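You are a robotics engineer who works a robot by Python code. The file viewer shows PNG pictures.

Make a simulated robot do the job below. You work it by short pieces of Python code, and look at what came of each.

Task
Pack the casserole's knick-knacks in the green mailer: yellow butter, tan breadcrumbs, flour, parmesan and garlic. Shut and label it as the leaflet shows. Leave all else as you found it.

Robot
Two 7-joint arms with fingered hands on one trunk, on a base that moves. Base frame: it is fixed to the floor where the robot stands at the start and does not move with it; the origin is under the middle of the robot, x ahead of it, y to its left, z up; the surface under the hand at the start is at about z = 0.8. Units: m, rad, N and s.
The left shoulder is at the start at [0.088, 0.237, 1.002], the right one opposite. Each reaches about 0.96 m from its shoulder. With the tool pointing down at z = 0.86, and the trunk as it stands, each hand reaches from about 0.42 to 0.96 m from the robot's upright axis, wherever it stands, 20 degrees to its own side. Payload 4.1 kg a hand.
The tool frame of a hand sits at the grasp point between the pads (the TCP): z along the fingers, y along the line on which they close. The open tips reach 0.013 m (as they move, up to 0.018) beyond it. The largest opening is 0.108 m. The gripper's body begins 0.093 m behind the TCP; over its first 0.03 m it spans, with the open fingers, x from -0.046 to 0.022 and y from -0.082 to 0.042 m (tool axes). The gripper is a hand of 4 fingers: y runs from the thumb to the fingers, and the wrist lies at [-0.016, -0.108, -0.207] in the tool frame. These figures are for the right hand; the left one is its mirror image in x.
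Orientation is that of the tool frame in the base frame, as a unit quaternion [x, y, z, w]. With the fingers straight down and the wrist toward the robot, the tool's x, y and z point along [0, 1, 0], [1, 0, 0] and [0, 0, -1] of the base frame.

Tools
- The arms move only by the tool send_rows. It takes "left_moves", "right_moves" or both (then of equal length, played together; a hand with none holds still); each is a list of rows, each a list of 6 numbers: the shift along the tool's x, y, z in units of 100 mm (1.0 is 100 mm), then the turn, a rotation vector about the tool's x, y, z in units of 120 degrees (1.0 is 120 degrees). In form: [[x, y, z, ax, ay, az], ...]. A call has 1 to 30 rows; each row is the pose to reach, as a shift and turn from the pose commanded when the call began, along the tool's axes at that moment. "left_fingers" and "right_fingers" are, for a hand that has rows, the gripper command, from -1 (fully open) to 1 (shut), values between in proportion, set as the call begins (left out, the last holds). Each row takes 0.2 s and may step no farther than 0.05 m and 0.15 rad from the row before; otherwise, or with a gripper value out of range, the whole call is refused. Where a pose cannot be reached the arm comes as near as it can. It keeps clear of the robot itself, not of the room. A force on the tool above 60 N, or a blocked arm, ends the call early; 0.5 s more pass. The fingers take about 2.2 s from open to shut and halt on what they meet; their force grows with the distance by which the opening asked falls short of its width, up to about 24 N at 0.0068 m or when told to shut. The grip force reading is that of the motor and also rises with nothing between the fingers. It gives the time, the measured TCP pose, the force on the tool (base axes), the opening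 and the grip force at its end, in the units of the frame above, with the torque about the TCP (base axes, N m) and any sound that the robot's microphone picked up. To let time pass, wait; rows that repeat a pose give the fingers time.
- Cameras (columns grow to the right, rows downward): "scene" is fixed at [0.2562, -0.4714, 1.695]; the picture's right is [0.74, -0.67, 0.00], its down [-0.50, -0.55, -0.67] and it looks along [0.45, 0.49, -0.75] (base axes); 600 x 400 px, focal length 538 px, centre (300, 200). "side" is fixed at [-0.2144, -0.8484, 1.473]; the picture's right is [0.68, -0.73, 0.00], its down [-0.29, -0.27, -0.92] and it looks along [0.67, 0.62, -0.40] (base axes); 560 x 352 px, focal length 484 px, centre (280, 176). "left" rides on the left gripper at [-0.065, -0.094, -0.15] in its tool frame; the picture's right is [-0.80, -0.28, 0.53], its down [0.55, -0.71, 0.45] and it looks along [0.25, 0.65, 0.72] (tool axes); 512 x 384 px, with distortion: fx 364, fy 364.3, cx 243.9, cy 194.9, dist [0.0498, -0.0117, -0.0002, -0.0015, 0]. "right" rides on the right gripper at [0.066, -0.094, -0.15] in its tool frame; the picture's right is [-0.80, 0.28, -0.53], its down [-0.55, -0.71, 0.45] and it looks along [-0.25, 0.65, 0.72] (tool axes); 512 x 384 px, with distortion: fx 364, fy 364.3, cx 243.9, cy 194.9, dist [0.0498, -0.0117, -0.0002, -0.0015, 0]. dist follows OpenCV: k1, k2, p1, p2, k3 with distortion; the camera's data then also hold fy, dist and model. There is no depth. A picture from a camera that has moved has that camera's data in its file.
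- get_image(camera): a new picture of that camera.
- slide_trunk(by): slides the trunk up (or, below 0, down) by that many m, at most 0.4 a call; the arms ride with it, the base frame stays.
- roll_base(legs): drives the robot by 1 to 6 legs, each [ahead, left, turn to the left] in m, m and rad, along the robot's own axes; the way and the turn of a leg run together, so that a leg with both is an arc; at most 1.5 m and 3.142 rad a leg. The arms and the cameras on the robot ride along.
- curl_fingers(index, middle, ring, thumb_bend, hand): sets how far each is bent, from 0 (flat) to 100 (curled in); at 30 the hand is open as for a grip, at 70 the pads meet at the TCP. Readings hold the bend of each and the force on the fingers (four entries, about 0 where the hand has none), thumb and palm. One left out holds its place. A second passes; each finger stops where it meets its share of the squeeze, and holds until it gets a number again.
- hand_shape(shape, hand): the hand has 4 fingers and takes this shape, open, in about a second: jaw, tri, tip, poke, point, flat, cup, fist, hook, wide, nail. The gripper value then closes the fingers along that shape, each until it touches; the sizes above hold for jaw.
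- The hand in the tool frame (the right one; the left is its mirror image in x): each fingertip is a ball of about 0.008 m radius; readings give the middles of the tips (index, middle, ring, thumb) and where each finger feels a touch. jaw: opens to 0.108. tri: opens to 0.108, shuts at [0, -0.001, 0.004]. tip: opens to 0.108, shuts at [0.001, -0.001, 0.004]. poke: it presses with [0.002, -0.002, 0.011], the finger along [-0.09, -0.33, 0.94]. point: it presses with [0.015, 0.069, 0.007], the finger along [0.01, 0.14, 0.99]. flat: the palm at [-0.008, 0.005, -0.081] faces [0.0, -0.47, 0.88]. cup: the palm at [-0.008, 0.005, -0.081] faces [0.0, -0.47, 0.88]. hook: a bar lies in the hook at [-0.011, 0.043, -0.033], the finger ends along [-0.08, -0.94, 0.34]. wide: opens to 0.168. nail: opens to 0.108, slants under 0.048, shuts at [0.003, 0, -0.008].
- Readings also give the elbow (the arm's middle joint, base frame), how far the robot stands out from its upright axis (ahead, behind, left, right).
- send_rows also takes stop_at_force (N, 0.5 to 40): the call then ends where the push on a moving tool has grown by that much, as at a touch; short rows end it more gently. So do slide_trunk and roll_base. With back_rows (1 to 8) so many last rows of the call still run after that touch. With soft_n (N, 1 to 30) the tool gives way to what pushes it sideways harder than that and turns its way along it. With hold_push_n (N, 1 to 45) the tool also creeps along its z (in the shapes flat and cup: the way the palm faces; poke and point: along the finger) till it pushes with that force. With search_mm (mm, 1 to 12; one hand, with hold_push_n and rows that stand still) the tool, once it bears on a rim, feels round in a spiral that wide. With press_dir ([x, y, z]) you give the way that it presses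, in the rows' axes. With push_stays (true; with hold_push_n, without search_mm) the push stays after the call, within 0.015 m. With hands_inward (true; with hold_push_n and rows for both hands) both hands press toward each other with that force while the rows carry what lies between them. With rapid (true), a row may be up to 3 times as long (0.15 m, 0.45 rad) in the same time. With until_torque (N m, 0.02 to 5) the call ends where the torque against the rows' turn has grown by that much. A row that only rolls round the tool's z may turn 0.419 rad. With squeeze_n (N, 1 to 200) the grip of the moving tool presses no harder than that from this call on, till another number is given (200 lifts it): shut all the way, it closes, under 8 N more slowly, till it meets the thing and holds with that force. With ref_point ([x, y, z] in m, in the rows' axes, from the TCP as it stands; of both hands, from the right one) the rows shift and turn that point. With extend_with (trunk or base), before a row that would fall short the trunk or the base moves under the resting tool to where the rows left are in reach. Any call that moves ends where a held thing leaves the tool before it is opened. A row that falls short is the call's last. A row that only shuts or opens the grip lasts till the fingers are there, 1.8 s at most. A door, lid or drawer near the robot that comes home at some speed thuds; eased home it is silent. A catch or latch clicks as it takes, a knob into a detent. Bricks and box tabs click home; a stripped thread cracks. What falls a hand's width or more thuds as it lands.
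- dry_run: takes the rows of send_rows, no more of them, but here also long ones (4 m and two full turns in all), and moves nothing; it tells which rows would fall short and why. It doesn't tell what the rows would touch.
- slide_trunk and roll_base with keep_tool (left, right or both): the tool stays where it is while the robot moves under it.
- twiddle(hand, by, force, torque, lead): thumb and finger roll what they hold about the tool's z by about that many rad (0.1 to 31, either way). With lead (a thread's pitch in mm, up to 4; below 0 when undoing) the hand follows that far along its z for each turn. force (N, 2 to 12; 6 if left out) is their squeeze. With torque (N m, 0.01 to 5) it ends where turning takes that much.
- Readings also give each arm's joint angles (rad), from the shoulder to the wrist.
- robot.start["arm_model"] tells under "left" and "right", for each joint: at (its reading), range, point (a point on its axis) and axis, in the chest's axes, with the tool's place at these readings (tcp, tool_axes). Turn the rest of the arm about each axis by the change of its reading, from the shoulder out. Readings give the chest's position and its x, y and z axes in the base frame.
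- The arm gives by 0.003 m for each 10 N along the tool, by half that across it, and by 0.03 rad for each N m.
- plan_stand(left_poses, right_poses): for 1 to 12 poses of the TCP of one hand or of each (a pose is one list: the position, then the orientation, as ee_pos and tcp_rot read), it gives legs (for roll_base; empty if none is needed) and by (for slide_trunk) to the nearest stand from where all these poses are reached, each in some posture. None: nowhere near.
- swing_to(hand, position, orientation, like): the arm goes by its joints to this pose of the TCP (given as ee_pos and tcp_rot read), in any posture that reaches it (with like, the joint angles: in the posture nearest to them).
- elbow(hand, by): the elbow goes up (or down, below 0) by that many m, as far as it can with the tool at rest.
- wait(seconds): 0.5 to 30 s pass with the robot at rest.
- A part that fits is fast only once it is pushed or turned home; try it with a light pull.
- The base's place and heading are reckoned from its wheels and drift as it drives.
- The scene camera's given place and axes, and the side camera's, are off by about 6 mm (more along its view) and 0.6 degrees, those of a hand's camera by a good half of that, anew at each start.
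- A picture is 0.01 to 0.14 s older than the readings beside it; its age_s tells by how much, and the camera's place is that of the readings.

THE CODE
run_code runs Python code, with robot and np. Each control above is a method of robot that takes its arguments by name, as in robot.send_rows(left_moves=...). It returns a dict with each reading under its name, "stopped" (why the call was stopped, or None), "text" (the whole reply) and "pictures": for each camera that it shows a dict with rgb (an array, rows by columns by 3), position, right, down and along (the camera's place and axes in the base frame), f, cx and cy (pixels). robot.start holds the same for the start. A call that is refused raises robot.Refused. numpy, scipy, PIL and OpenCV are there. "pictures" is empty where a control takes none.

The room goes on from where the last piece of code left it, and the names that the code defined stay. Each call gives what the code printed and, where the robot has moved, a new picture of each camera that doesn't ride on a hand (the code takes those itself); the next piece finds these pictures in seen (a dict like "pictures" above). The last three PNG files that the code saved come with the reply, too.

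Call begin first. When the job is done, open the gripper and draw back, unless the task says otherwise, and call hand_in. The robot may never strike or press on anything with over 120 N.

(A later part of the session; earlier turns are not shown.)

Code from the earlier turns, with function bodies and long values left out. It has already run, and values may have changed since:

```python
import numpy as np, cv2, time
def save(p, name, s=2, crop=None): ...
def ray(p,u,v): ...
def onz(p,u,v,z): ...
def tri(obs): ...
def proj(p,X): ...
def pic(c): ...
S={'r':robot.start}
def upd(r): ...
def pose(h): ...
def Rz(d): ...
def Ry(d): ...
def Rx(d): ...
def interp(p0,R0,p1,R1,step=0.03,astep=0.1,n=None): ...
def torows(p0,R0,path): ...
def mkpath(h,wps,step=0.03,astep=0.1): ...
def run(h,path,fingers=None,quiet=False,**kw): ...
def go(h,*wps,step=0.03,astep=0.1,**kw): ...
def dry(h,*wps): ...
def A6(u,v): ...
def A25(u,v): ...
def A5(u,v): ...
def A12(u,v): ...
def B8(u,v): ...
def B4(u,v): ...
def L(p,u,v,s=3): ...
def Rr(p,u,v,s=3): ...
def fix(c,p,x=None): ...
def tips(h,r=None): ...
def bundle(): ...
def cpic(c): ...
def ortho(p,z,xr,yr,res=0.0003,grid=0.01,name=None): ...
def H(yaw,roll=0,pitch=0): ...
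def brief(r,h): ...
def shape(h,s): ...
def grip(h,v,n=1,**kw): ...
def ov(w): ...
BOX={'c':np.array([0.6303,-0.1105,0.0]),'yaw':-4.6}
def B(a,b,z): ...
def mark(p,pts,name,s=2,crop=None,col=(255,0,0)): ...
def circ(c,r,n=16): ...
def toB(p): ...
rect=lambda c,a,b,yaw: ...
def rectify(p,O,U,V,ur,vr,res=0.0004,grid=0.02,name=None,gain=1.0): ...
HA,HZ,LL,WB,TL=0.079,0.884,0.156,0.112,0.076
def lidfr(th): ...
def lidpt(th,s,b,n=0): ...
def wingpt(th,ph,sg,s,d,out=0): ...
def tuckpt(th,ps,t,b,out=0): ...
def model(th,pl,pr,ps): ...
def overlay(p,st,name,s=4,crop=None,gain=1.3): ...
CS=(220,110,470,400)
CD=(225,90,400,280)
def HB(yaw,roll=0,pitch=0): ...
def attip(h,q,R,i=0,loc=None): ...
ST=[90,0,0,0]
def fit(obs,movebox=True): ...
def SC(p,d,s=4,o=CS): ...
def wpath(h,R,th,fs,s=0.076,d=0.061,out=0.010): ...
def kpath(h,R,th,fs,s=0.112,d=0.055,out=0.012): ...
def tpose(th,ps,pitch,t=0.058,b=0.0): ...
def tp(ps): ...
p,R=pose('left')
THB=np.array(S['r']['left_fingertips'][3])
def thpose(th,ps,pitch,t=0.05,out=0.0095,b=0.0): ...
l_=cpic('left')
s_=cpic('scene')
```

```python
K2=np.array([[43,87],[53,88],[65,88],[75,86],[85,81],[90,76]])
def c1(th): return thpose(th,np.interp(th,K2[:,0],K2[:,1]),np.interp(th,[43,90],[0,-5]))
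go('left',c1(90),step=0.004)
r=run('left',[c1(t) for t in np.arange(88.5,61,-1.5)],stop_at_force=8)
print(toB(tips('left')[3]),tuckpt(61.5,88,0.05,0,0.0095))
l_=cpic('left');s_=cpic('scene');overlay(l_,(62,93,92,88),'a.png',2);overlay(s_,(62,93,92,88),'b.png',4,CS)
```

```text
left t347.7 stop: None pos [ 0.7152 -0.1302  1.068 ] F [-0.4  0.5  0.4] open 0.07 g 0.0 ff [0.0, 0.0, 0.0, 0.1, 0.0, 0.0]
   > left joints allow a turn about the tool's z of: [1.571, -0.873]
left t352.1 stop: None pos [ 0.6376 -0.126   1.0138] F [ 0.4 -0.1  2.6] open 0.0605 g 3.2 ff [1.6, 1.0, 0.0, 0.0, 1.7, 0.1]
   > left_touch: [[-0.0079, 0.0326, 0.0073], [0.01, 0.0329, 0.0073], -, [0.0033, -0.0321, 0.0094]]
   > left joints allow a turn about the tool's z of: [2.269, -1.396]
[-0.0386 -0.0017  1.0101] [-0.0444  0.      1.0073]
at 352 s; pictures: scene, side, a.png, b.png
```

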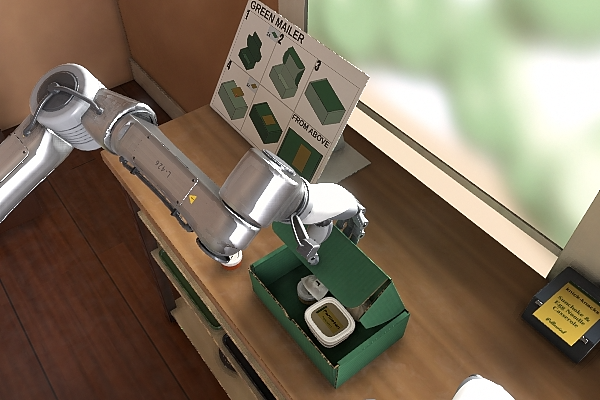

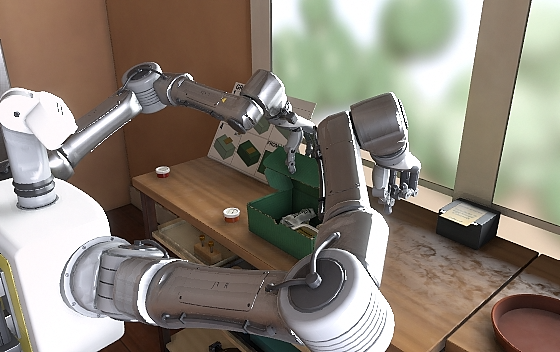

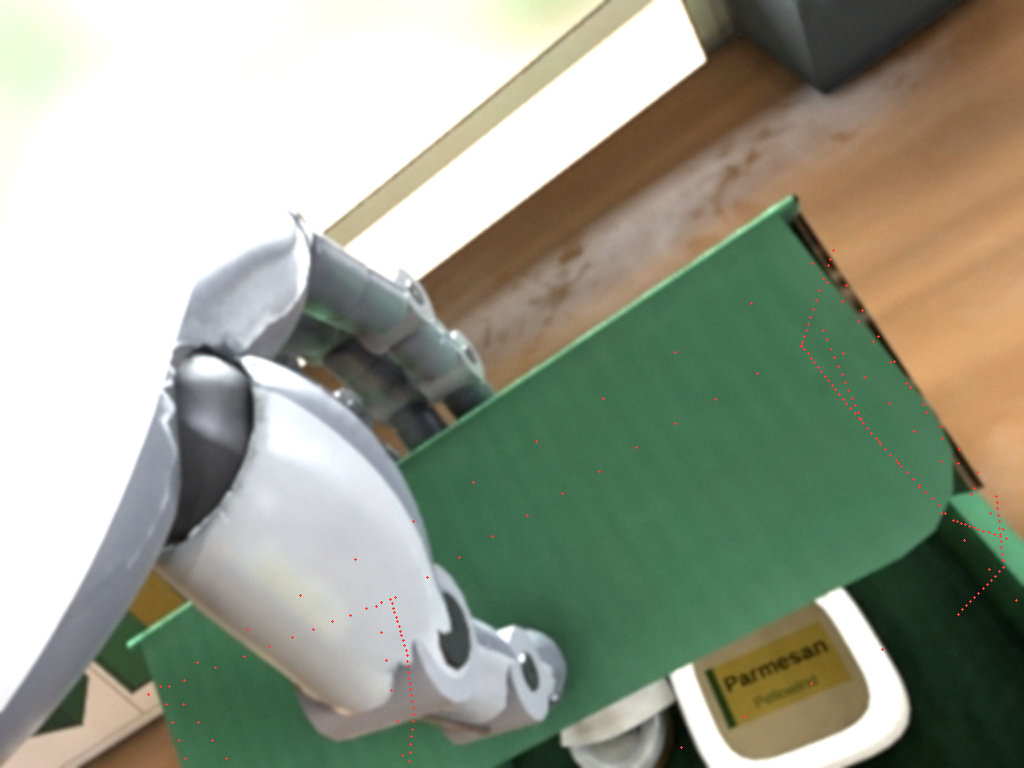

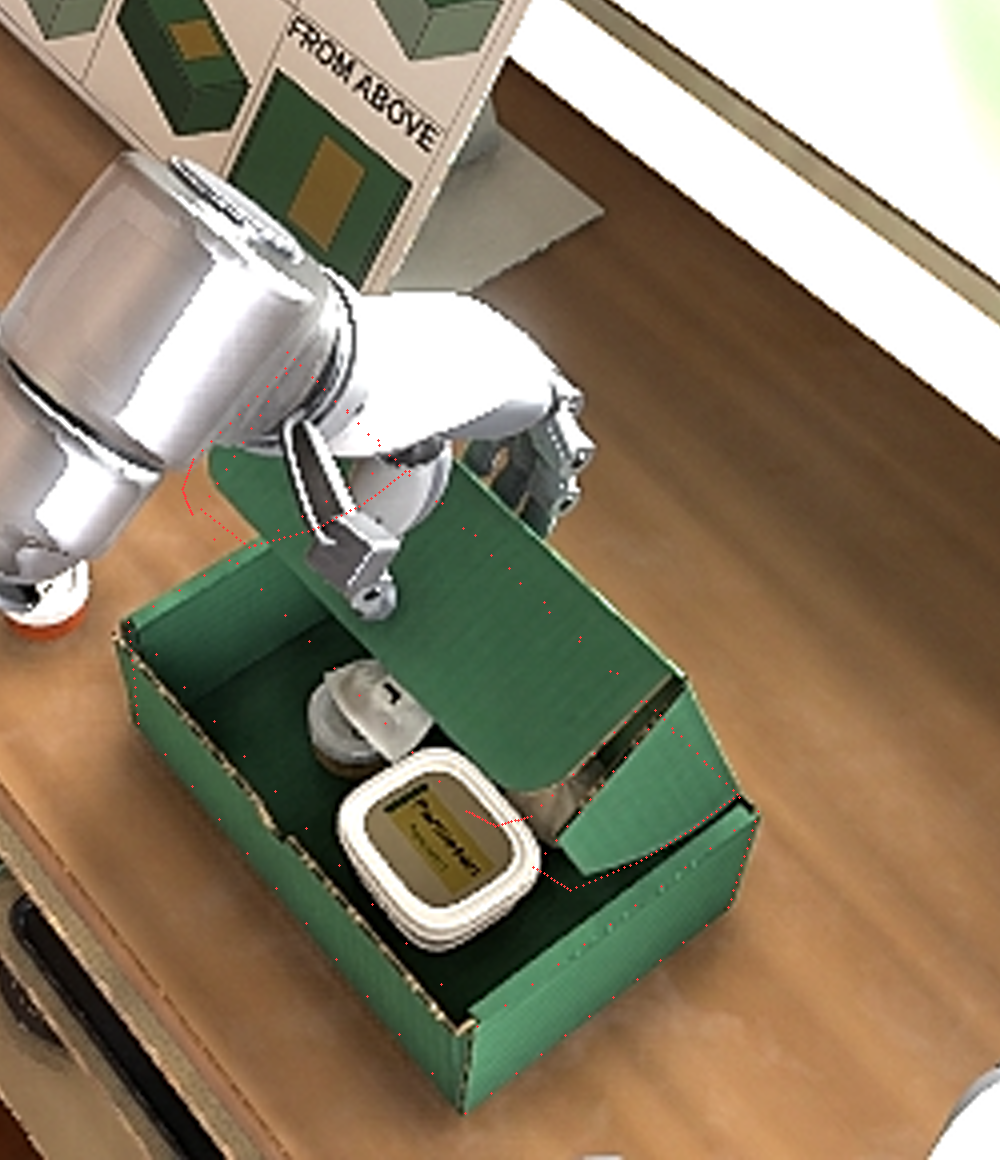

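```python
ST[:]=[68,93,92,88]
fit(SC(s_,dict(lidR=(685,678),wR=(556,843),wR2=(583,875),tR=(532,791),tL=(210,458))),movebox=False)
def rel(q,th,ps):
    q=toB(q);e,m=lidfr(th);d=q-np.array([HA,q[1],HZ]);f=np.radians(ps)
    d2=q-lidpt(th,LL,q[1])
    return dict(s=round(d@e,4),n=round(-d@m,4),t=round(d2@(np.cos(f)*e+np.sin(f)*m),4),o=round(d2@(np.sin(f)*e-np.cos(f)*m),4))
for q in tips('left'): print(toB(q),rel(q,ST[0],ST[3]))
print(np.array(S['r']['left_fingertips']),S['r']['left_bend'])
overlay(l_,ST,'a.png',2);overlay(cpic('side'),ST,'b.png',6,CD)
```

```text
box [ 0.6421 -0.1216 -4.7032] angles [68.3335 93.     90.5481 92.8687] res [ 0.9 -0.1  0.4 -0.6  0.   0.3 -1.1  0.3  0.1  0.4]
[ 0.0351 -0.0124  1.0097] {'s': np.float64(0.133), 'n': np.float64(0.0056), 't': np.float64(-0.0044), 'o': np.float64(-0.0232)}
[0.0351 0.0056 1.0108] {'s': np.float64(0.1341), 'n': np.float64(0.006), 't': np.float64(-0.0049), 'o': np.float64(-0.0222)}
[0.0342 0.0214 1.0151] {'s': np.float64(0.1384), 'n': np.float64(0.0068), 't': np.float64(-0.0059), 'o': np.float64(-0.0179)}
[-0.0386 -0.0017  1.0101] {'s': np.float64(0.1606), 'n': np.float64(-0.0627), 't': np.float64(0.0624), 'o': np.float64(0.0078)}
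[[-0.0077  0.039   0.0053]
 [ 0.0103  0.0391  0.0042]
 [ 0.0261  0.0384 -0.0001]
 [ 0.0031 -0.0346  0.0026]] [47.0, 47.0, 47.0, 47.0]
at 352 s; pictures: a.png, b.png
```

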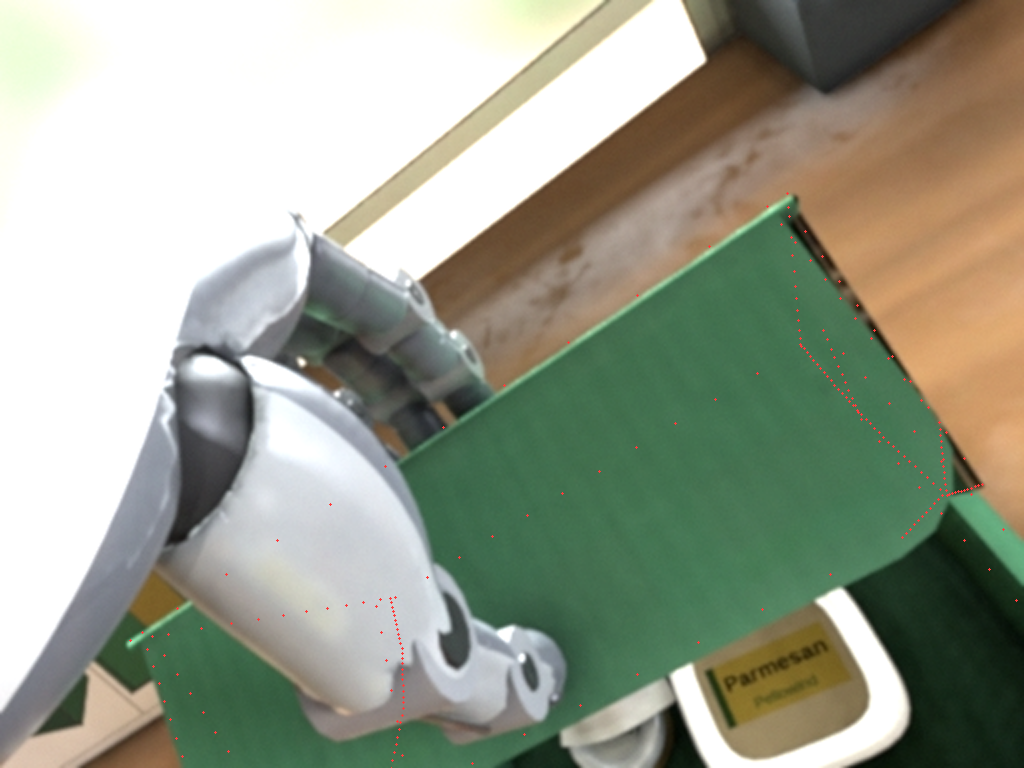

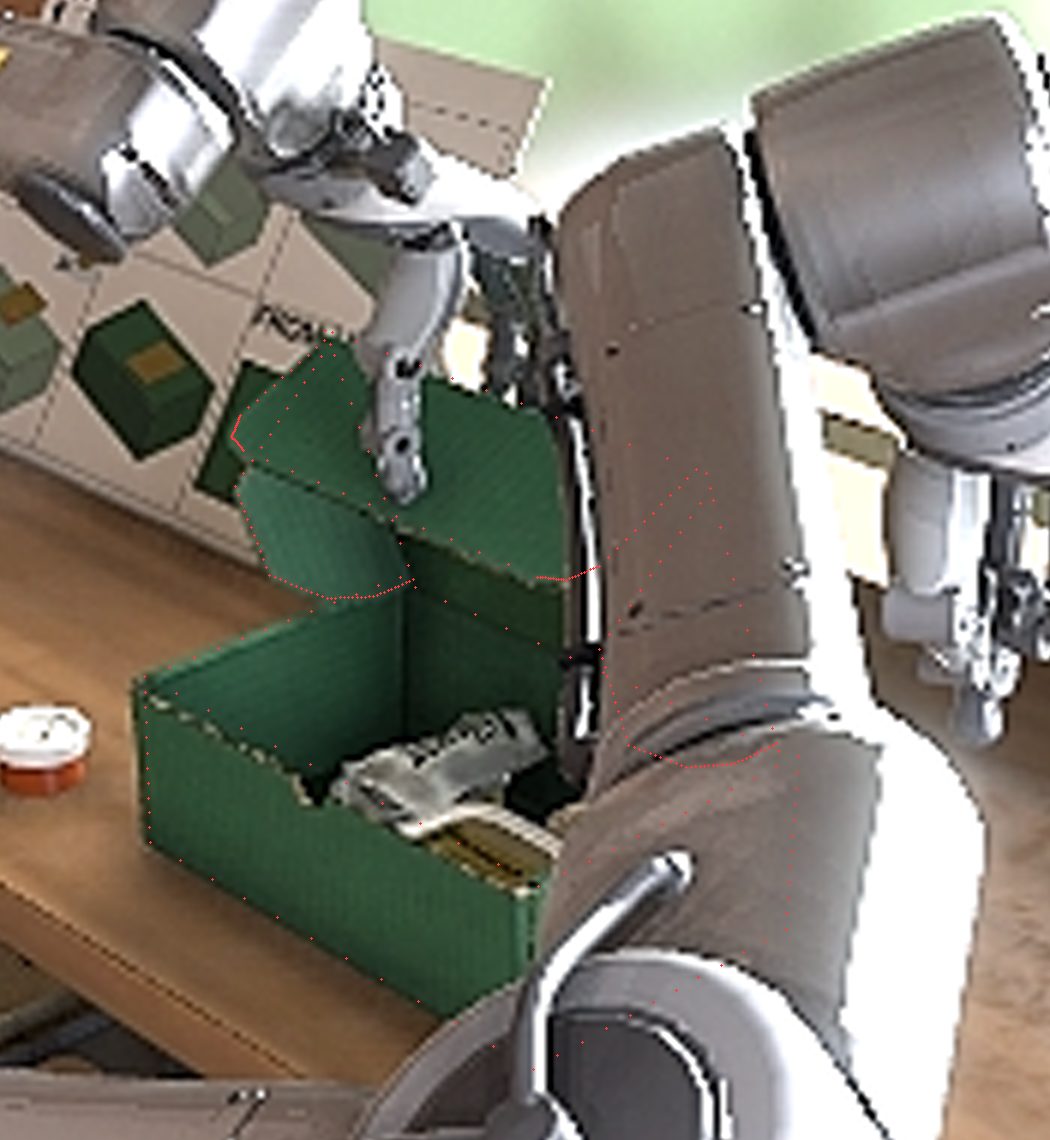

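```python
from scipy.optimize import brentq
THB=np.array(S['r']['left_fingertips'][3]);FIN=np.mean(S['r']['left_fingertips'][:2],0)
def fpose(th,s,pitch,n=0.006,b=-0.003,loc=None): return attip('left',lidpt(th,s,b,-n),HB(0,0,pitch),loc=FIN if loc is None else loc)
def thumb_on(th,s,pitch,thb=None):
    p,R=fpose(th,s,pitch);q=p+R.apply(THB if thb is None else thb)
    ps=brentq(lambda ps:rel(q,th,ps)['o']-0.008,50,150);return round(ps,1),rel(q,th,ps)['t'],toB(q)
for a in [(68.3,.1335,-1),(60,.127,-2),(52,.12,-4),(45,.115,-7),(40,.112,-10),(40,.112,-14),(33,.112,-19),(30,.112,-22),(25,.112,-27)]: print(a,thumb_on(*a))
for th in [33,31,30,29,28,26,24]: print(th,[tuckpt(th,ps,TL,0,0.0015)[[0,2]] for ps in (104,107)])
```

```text
(68.3, 0.1335, -1) (92.2, np.float64(0.0619), array([-0.0385, -0.0012,  1.0111]))
(60, 0.127, -2) (90.5, np.float64(0.0579), array([-0.053 , -0.0012,  0.9966]))
(52, 0.12, -4) (91.0, np.float64(0.0537), array([-0.0638, -0.0012,  0.9793]))
(45, 0.115, -7) (92.2, np.float64(0.0504), array([-0.0714, -0.0012,  0.9627]))
(40, 0.112, -10) (93.5, np.float64(0.0486), array([-0.0758, -0.0012,  0.9499]))
(40, 0.112, -14) (97.7, np.float64(0.0517), array([-0.0749, -0.0012,  0.9449]))
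(33, 0.112, -19) (95.6, np.float64(0.0502), array([-0.082 , -0.0012,  0.9281]))
(30, 0.112, -22) (95.6, np.float64(0.0502), array([-0.0841, -0.0012,  0.9196]))
(25, 0.112, -27) (95.6, np.float64(0.0502), array([-0.0866, -0.0012,  0.9053]))
33 [array([-0.078 ,  0.8976]), array([-0.0742,  0.8963])]
31 [array([-0.0784,  0.8921]), array([-0.0746,  0.891 ])]
30 [array([-0.0785,  0.8894]), array([-0.0747,  0.8883])]
29 [array([-0.0786,  0.8866]), array([-0.0747,  0.8856])]
28 [array([-0.0786,  0.8839]), array([-0.0747,  0.8829])]
26 [array([-0.0785,  0.8784]), array([-0.0746,  0.8776])]
24 [array([-0.0782,  0.8729]), array([-0.0743,  0.8722])]
at 352 s; pictures: none, as the robot has not moved
```

```python
K3=np.array([[25,.112,-25],[33,.112,-17],[40,.112,-10],[45,.115,-7],[52,.12,-4],[60,.127,-2],[68.3,.1335,-1]])
def c2(th): return fpose(th,np.interp(th,K3[:,0],K3[:,1]),np.interp(th,K3[:,0],K3[:,2]))
r=run('left',[c2(t) for t in np.arange(67,41.9,-1.25)],stop_at_force=8)
print(np.array(r['left_fingertips']))
l_=cpic('left');s_=cpic('scene');overlay(l_,(42,93,91,93),'a.png',2);overlay(s_,(42,93,91,93),'b.png',4,CS);overlay(cpic('side'),(42,93,91,93),'c.png',6,CD)
```

```text
left t356.7 stop: None pos [ 0.6018 -0.1232  0.9626] F [-0.4 -0.7  2.8] open 0.0626 g 0.9 ff [0.4, 1.7, 0.0, 0.1, 1.6, 0.1]
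   > left_touch: [[-0.0083, 0.0334, 0.0097], [0.0094, 0.0342, 0.0096], -, [0.0036, -0.0349, 0.0089]]
   > left joints allow a turn about the tool's z of: [3.142, -1.745]
[[-0.0077  0.039   0.0053]
 [ 0.0099  0.0378  0.0036]
 [ 0.0261  0.0384 -0.0001]
 [ 0.0038 -0.0396  0.0027]]
at 357 s; pictures: scene, side, a.png, b.png, c.png
```

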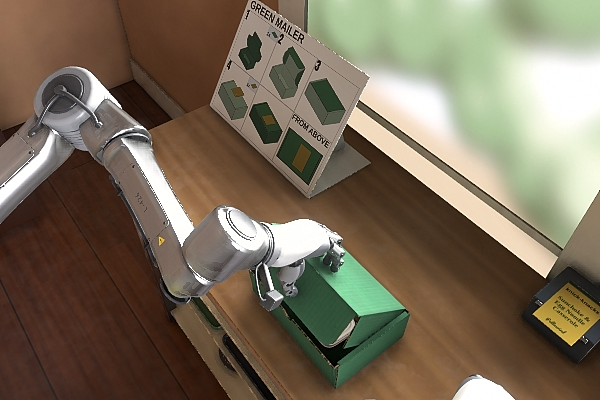

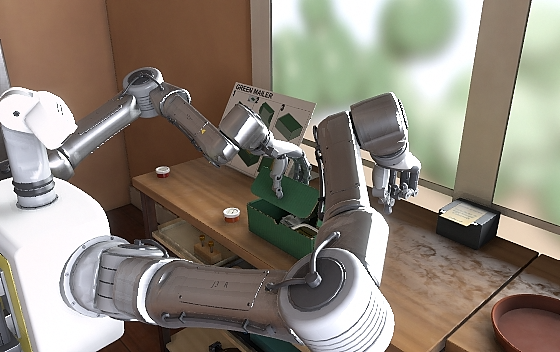

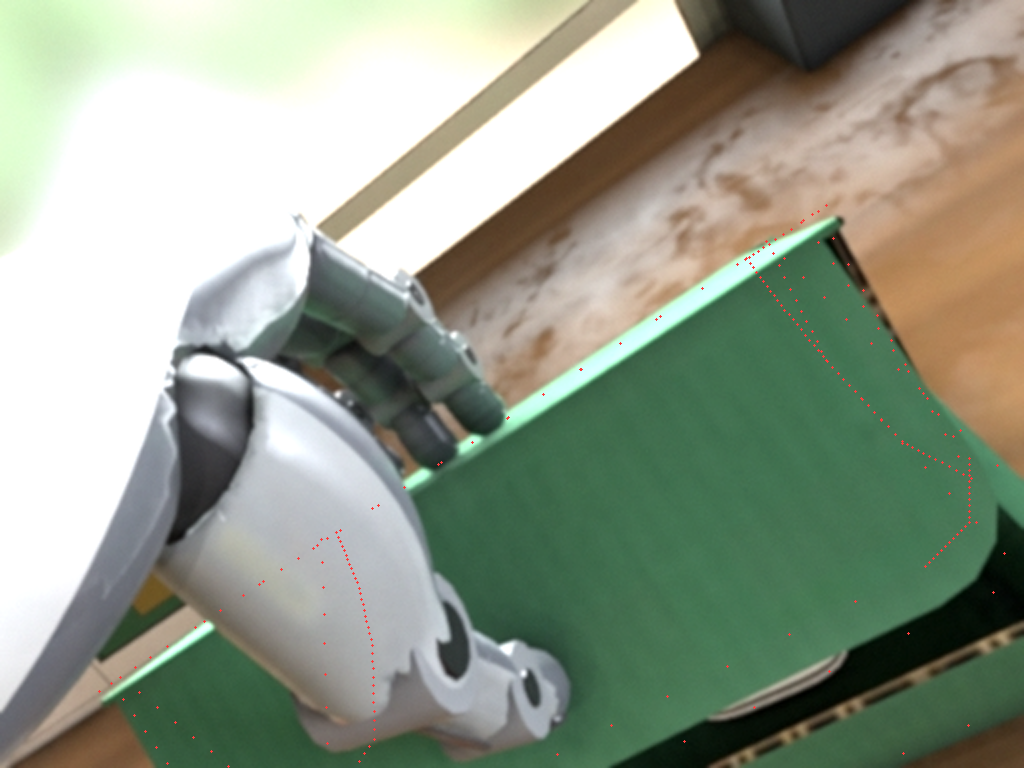

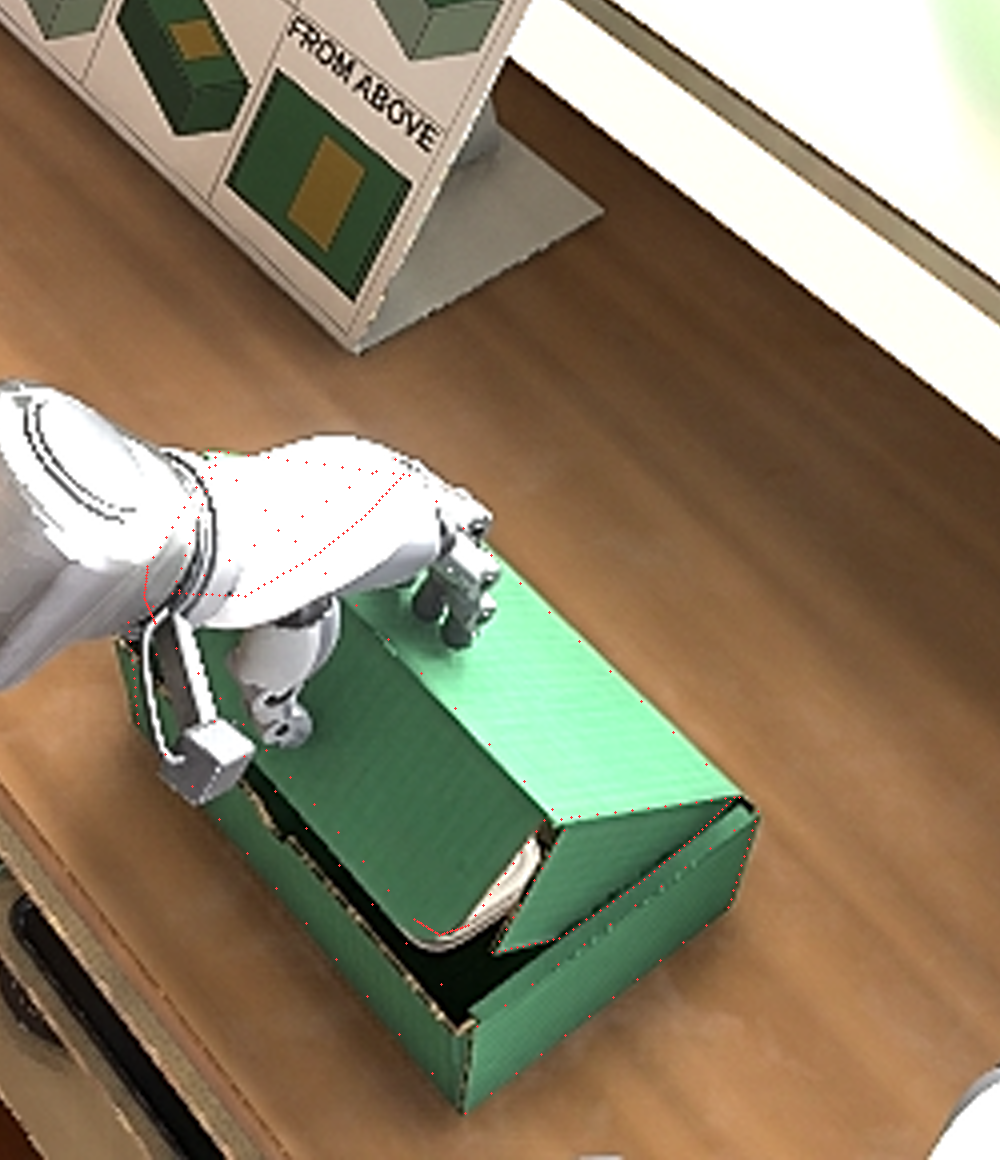

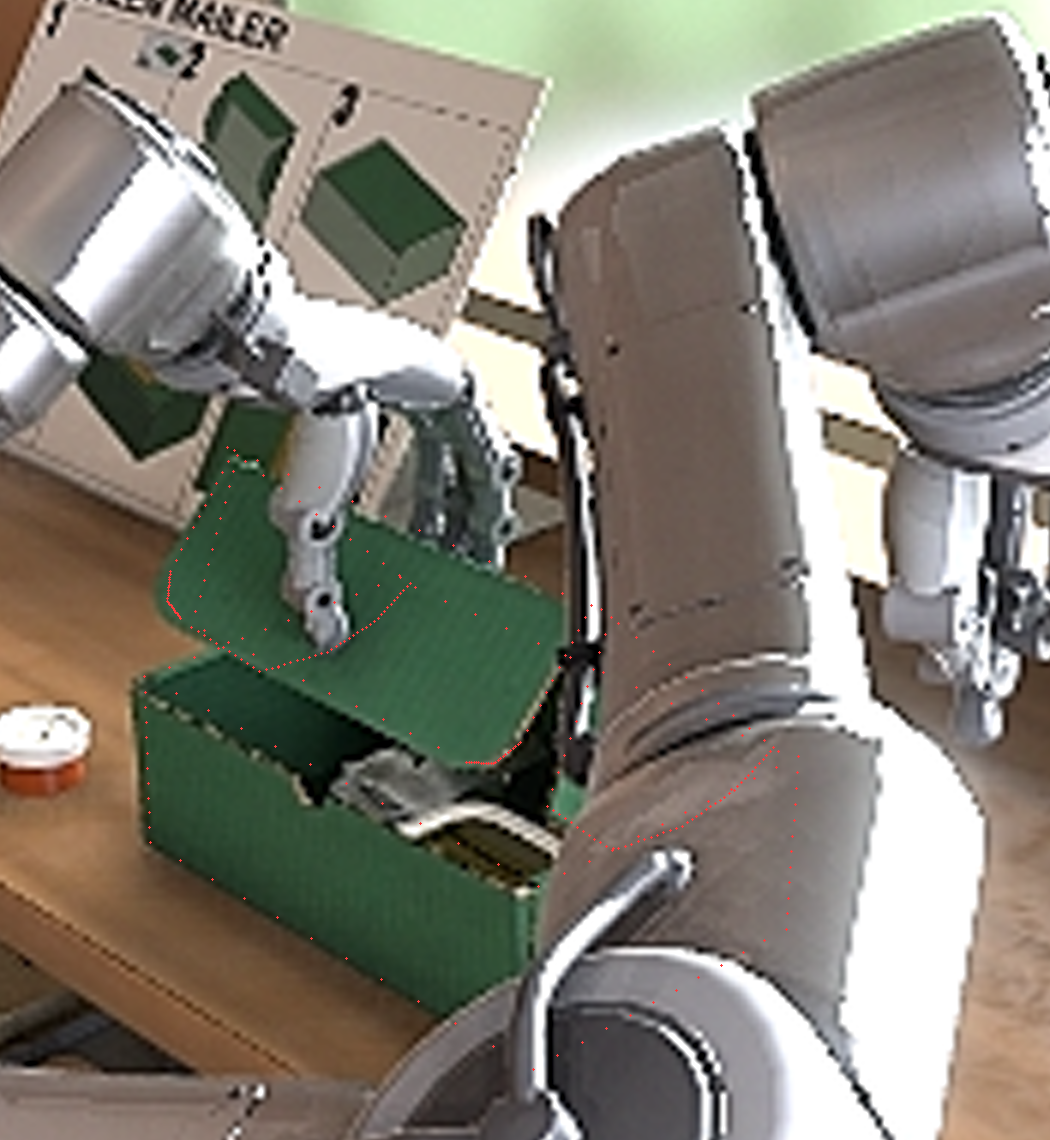

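```python
RV=HB(90,0,-30)
dry('right',(B(-0.03,-0.27,0.99),HB(50,0,-15)),(B(-0.012,-0.21,0.89),RV))
go('right',(B(-0.03,-0.27,0.99),HB(50,0,-15)),(B(-0.012,-0.21,0.89),RV))
ST[:]=[41.5,93,91,88]
r_=cpic('right');overlay(r_,ST,'a.png',3,gain=1.5);print(toB(r_['position']))
```

```text
every row is in reach
right fingertips at the last pose, as now bent (base frame): [[0.608, -0.327, 0.89], [0.617, -0.359, 0.933], [0.634, -0.368, 0.939], [0.602, -0.354, 0.929]]
right t360.3 stop: None pos [ 0.6101 -0.3302  0.8916] F [-0.3  0.2 -0.3] open 0.0001 g 0.2 ff [0.0, 0.0, 0.1, 0.0, 0.1, 0.0]
   > left_touch: [-, [0.0102, 0.0327, 0.0086], -, [0.0043, -0.0349, 0.0089]]
   > right joints allow a turn about the tool's z of: [3.84, -2.094]
[-0.0793 -0.3654  0.97  ]
at 360 s; pictures: scene, side, a.png
```

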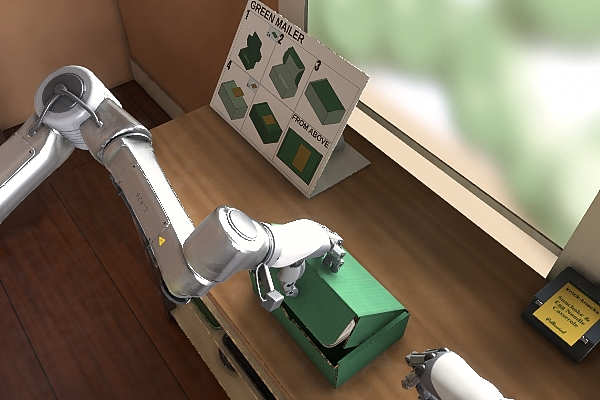

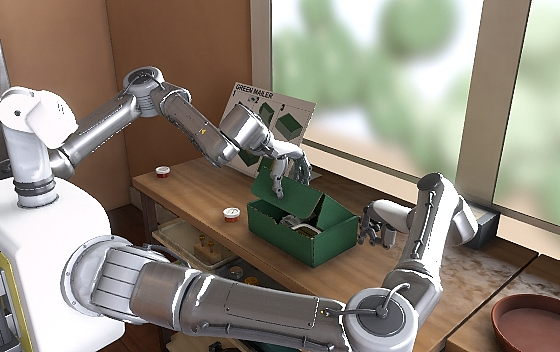

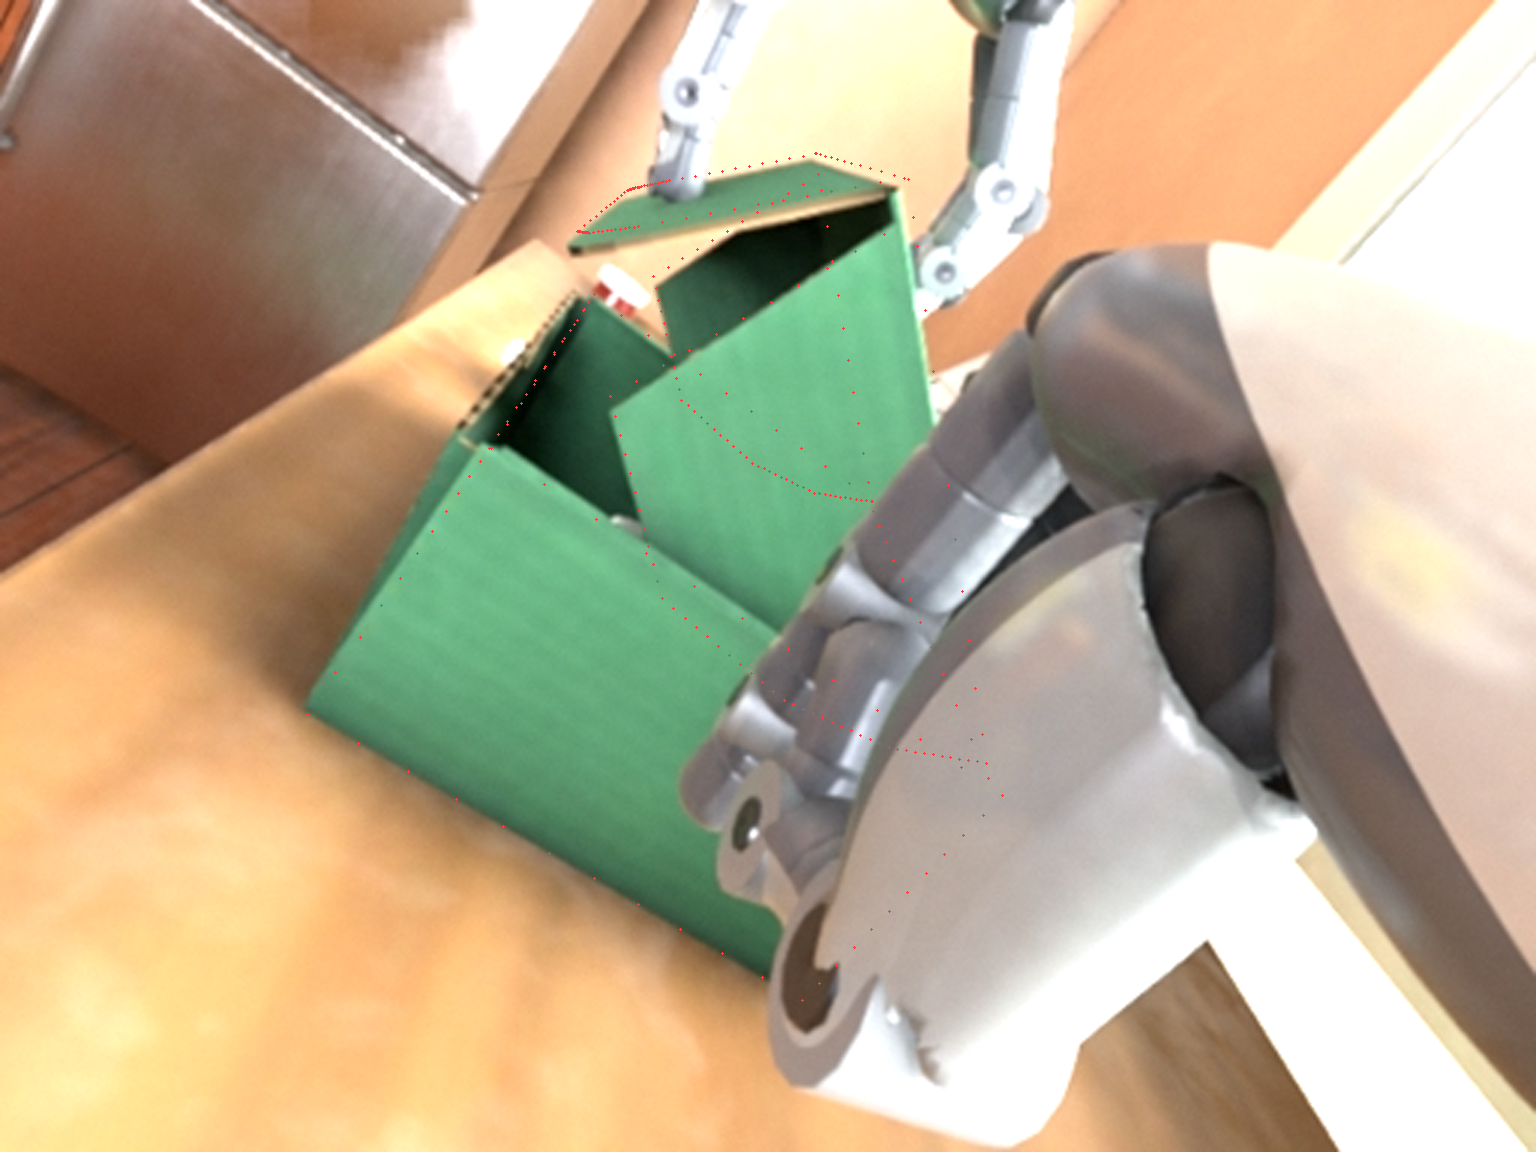

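```python
def sideview(name='a.png',b=-0.107):
    r_=cpic('right')
    rectify(r_,B(0,b,0),Rz(BOX['yaw']).apply([1,0,0]),[0,0,1],(-0.13,0.03),(0.85,1.01),res=0.00016,grid=0.01,name=name,gain=1.2);return r_
r=run('left',[c2(t) for t in np.arange(41,36.9,-1)],stop_at_force=8,squeeze_n=7)
r=upd(robot.curl_fingers(thumb_bend=54,hand='left'));brief(r,'left');print(np.array(r['left_fingertips']),r['left_bend'])
sideview('a.png');overlay(cpic('scene'),(37,93,91,100),'b.png',4,CS)
```

```text
left t361.6 stop: None pos [ 0.596  -0.1237  0.9517] F [-0.3  0.3  1.1] open 0.0623 g 0.1 ff [0.2, 0.8, 0.1, 0.1, 1.3, 0.0]
   > left_touch: [-, [0.0102, 0.0331, 0.0092], -, [0.0047, -0.0352, 0.0097]]
   > left joints allow a turn about the tool's z of: [4.363, -1.571]
left t362.5 stop: None pos [ 0.5959 -0.1237  0.9519] F [-1.1 -0.4  1.5] open 0.0604 g 1.7 ff [0.3, 1.6, 0.0, 0.1, 1.8, 0.0]
   > left_mean force: [-0.92, 0.61, 2.08]
   > left_touch: [[-0.0081, 0.0334, 0.0088], [0.0091, 0.0351, 0.0099], -, [0.0021, -0.0303, 0.0086]]
   > right_mean force: [-0.06, 0.35, 0.11]
[[-0.0077  0.039   0.0053]
 [ 0.0099  0.0378  0.0036]
 [ 0.0261  0.0384 -0.0001]
 [ 0.0031 -0.0352  0.0044]] [47.0, 47.0, 47.0, 52.0]
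at 363 s; pictures: scene, side, a.png, b.png
```

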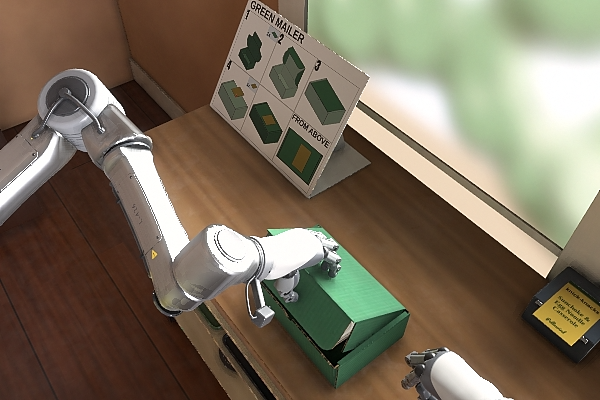

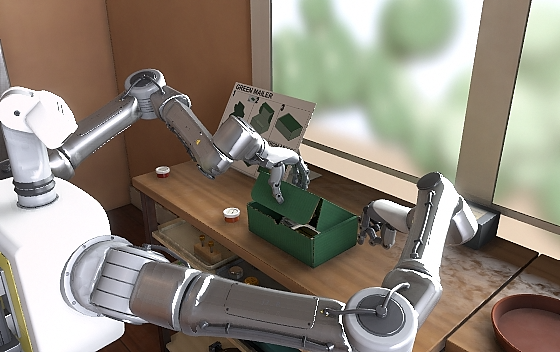

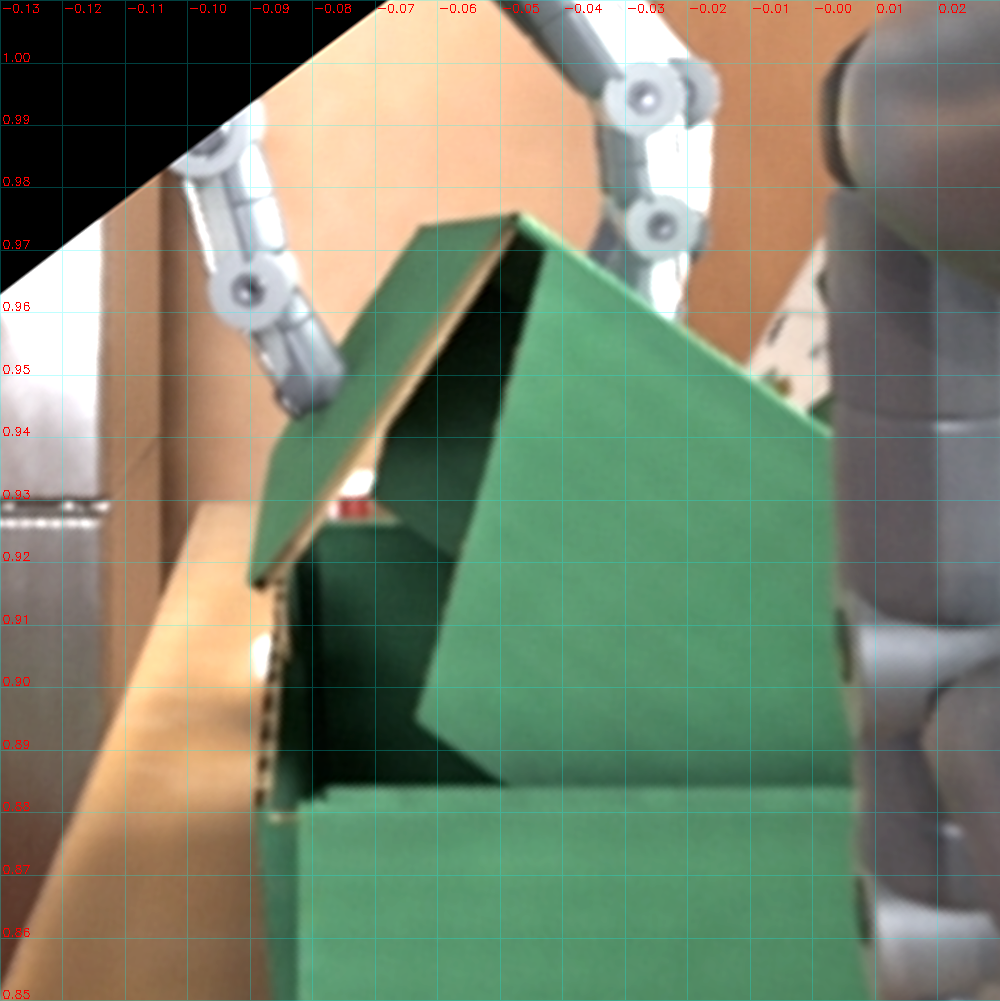

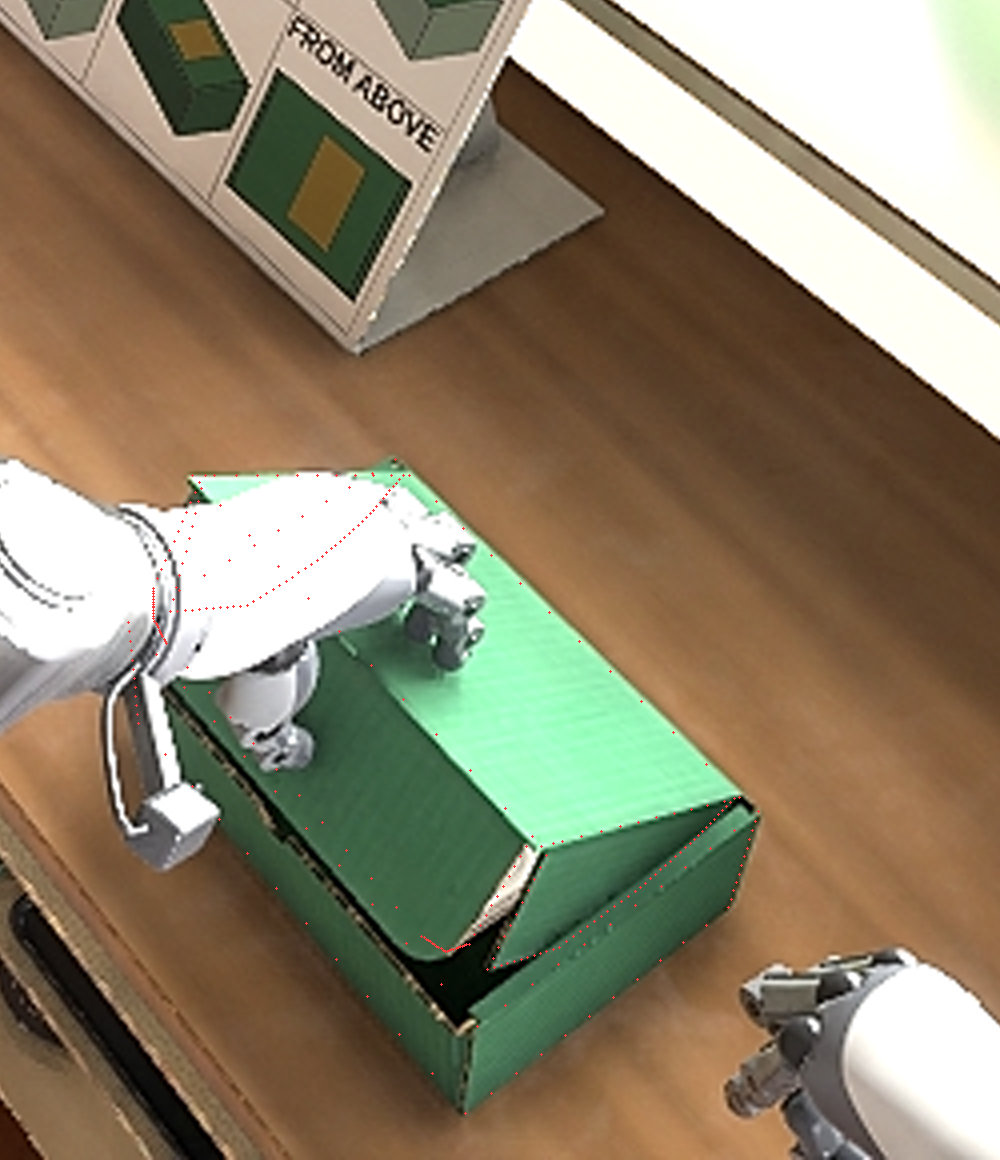

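```python
r=upd(robot.curl_fingers(thumb_bend=61,hand='left'));brief(r,'left');print(np.array(r['left_fingertips']),r['left_bend'])
sideview('a.png');overlay(cpic('scene'),(37,93,91,100),'b.png',4,CS)
```

```text
left t363.4 stop: None pos [ 0.5957 -0.1237  0.952 ] F [-1.2  0.6  2.3] open 0.0569 g 2.4 ff [0.6, 1.8, 0.0, 0.1, 2.5, 0.1]
   > left_mean force: [-0.97, 0.67, 2.04]
   > left_touch: [[-0.0077, 0.0339, 0.0091], [0.0082, 0.0353, 0.0102], -, [0.003, -0.027, 0.0096]]
   > right_mean force: [0.09, -0.13, -0.05]
[[-0.0077  0.039   0.0053]
 [ 0.0099  0.0378  0.0036]
 [ 0.0261  0.0384 -0.0001]
 [ 0.0028 -0.0325  0.004 ]] [47.0, 47.0, 47.0, 56.0]
at 363 s; pictures: scene, side, a.png, b.png
```

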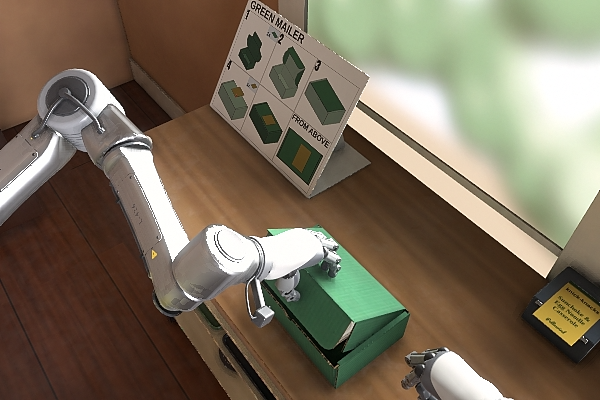

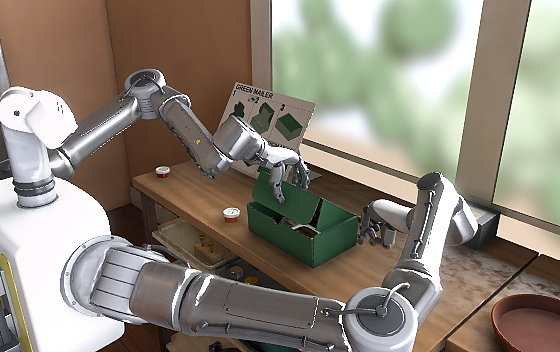

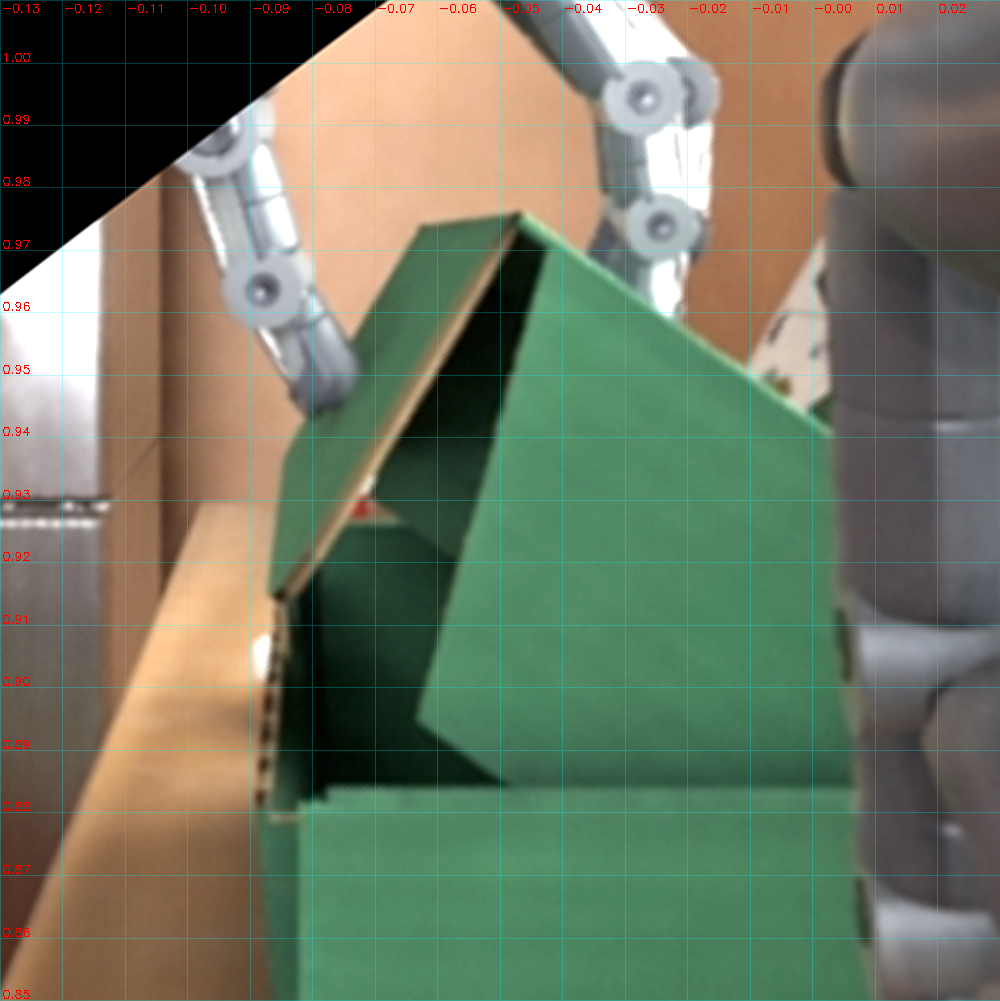

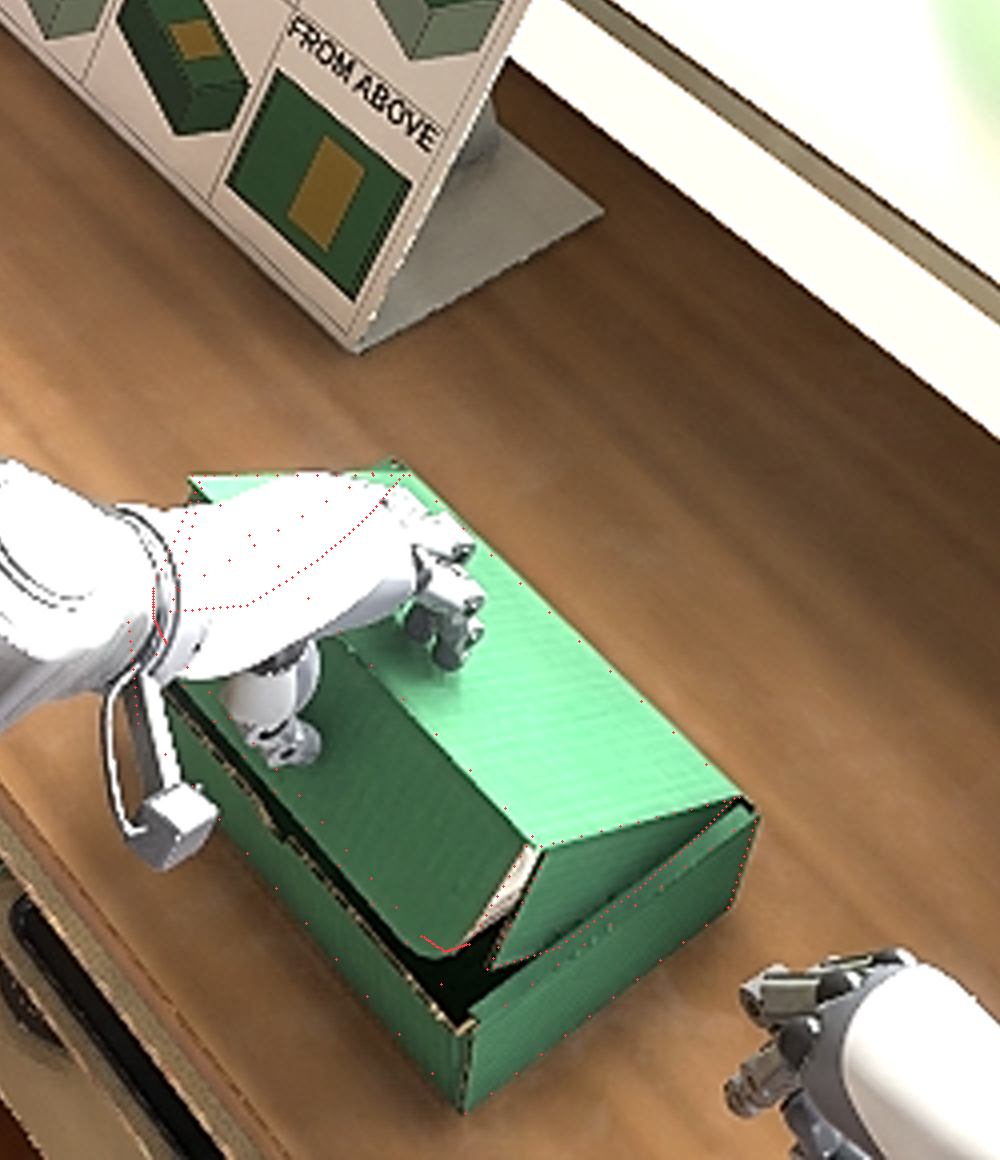

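```python
r=upd(robot.curl_fingers(thumb_bend=68,hand='left'));brief(r,'left');print(np.array(r['left_fingertips'][3]),r['left_bend'])
r=upd(robot.wait(seconds=1.5));brief(r,'left');print(np.array(r['left_fingertips'][3]),r['left_bend'])
sideview('a.png');overlay(cpic('scene'),(37,93,91,100),'b.png',4,CS)
```

```text
left t364.3 stop: None pos [ 0.5957 -0.1236  0.952 ] F [-2.1  0.   2.4] open 0.0539 g 2.9 ff [0.5, 2.4, 0.0, 0.1, 2.6, 0.0]
   > left_mean force: [-1.38, 0.83, 2.45]
   > left_touch: [[-0.0081, 0.0335, 0.0088], [0.0089, 0.0356, 0.0112], -, [0.0019, -0.0237, 0.009]]
   > right_mean force: [-0.07, 0.01, -0.26]
[ 0.0017 -0.0289  0.0041] [47.0, 47.0, 47.0, 58.0]
left t365.8 stop: None pos [ 0.5957 -0.1236  0.952 ] F [-1.2  0.5  3.4] open 0.0539 g 2.4 ff [0.6, 2.4, 0.0, 0.0, 2.7, 0.0]
   > left_mean force: [-1.63, 0.39, 2.2]
   > left_touch: [[-0.0085, 0.0347, 0.0093], [0.0092, 0.0355, 0.0105], -, [0.0027, -0.0252, 0.0093]]
   > right_mean force: [-0.14, -0.23, 0.09]
[ 0.0017 -0.0289  0.0041] [47.0, 47.0, 47.0, 58.0]
at 366 s; pictures: scene, side, a.png, b.png
```

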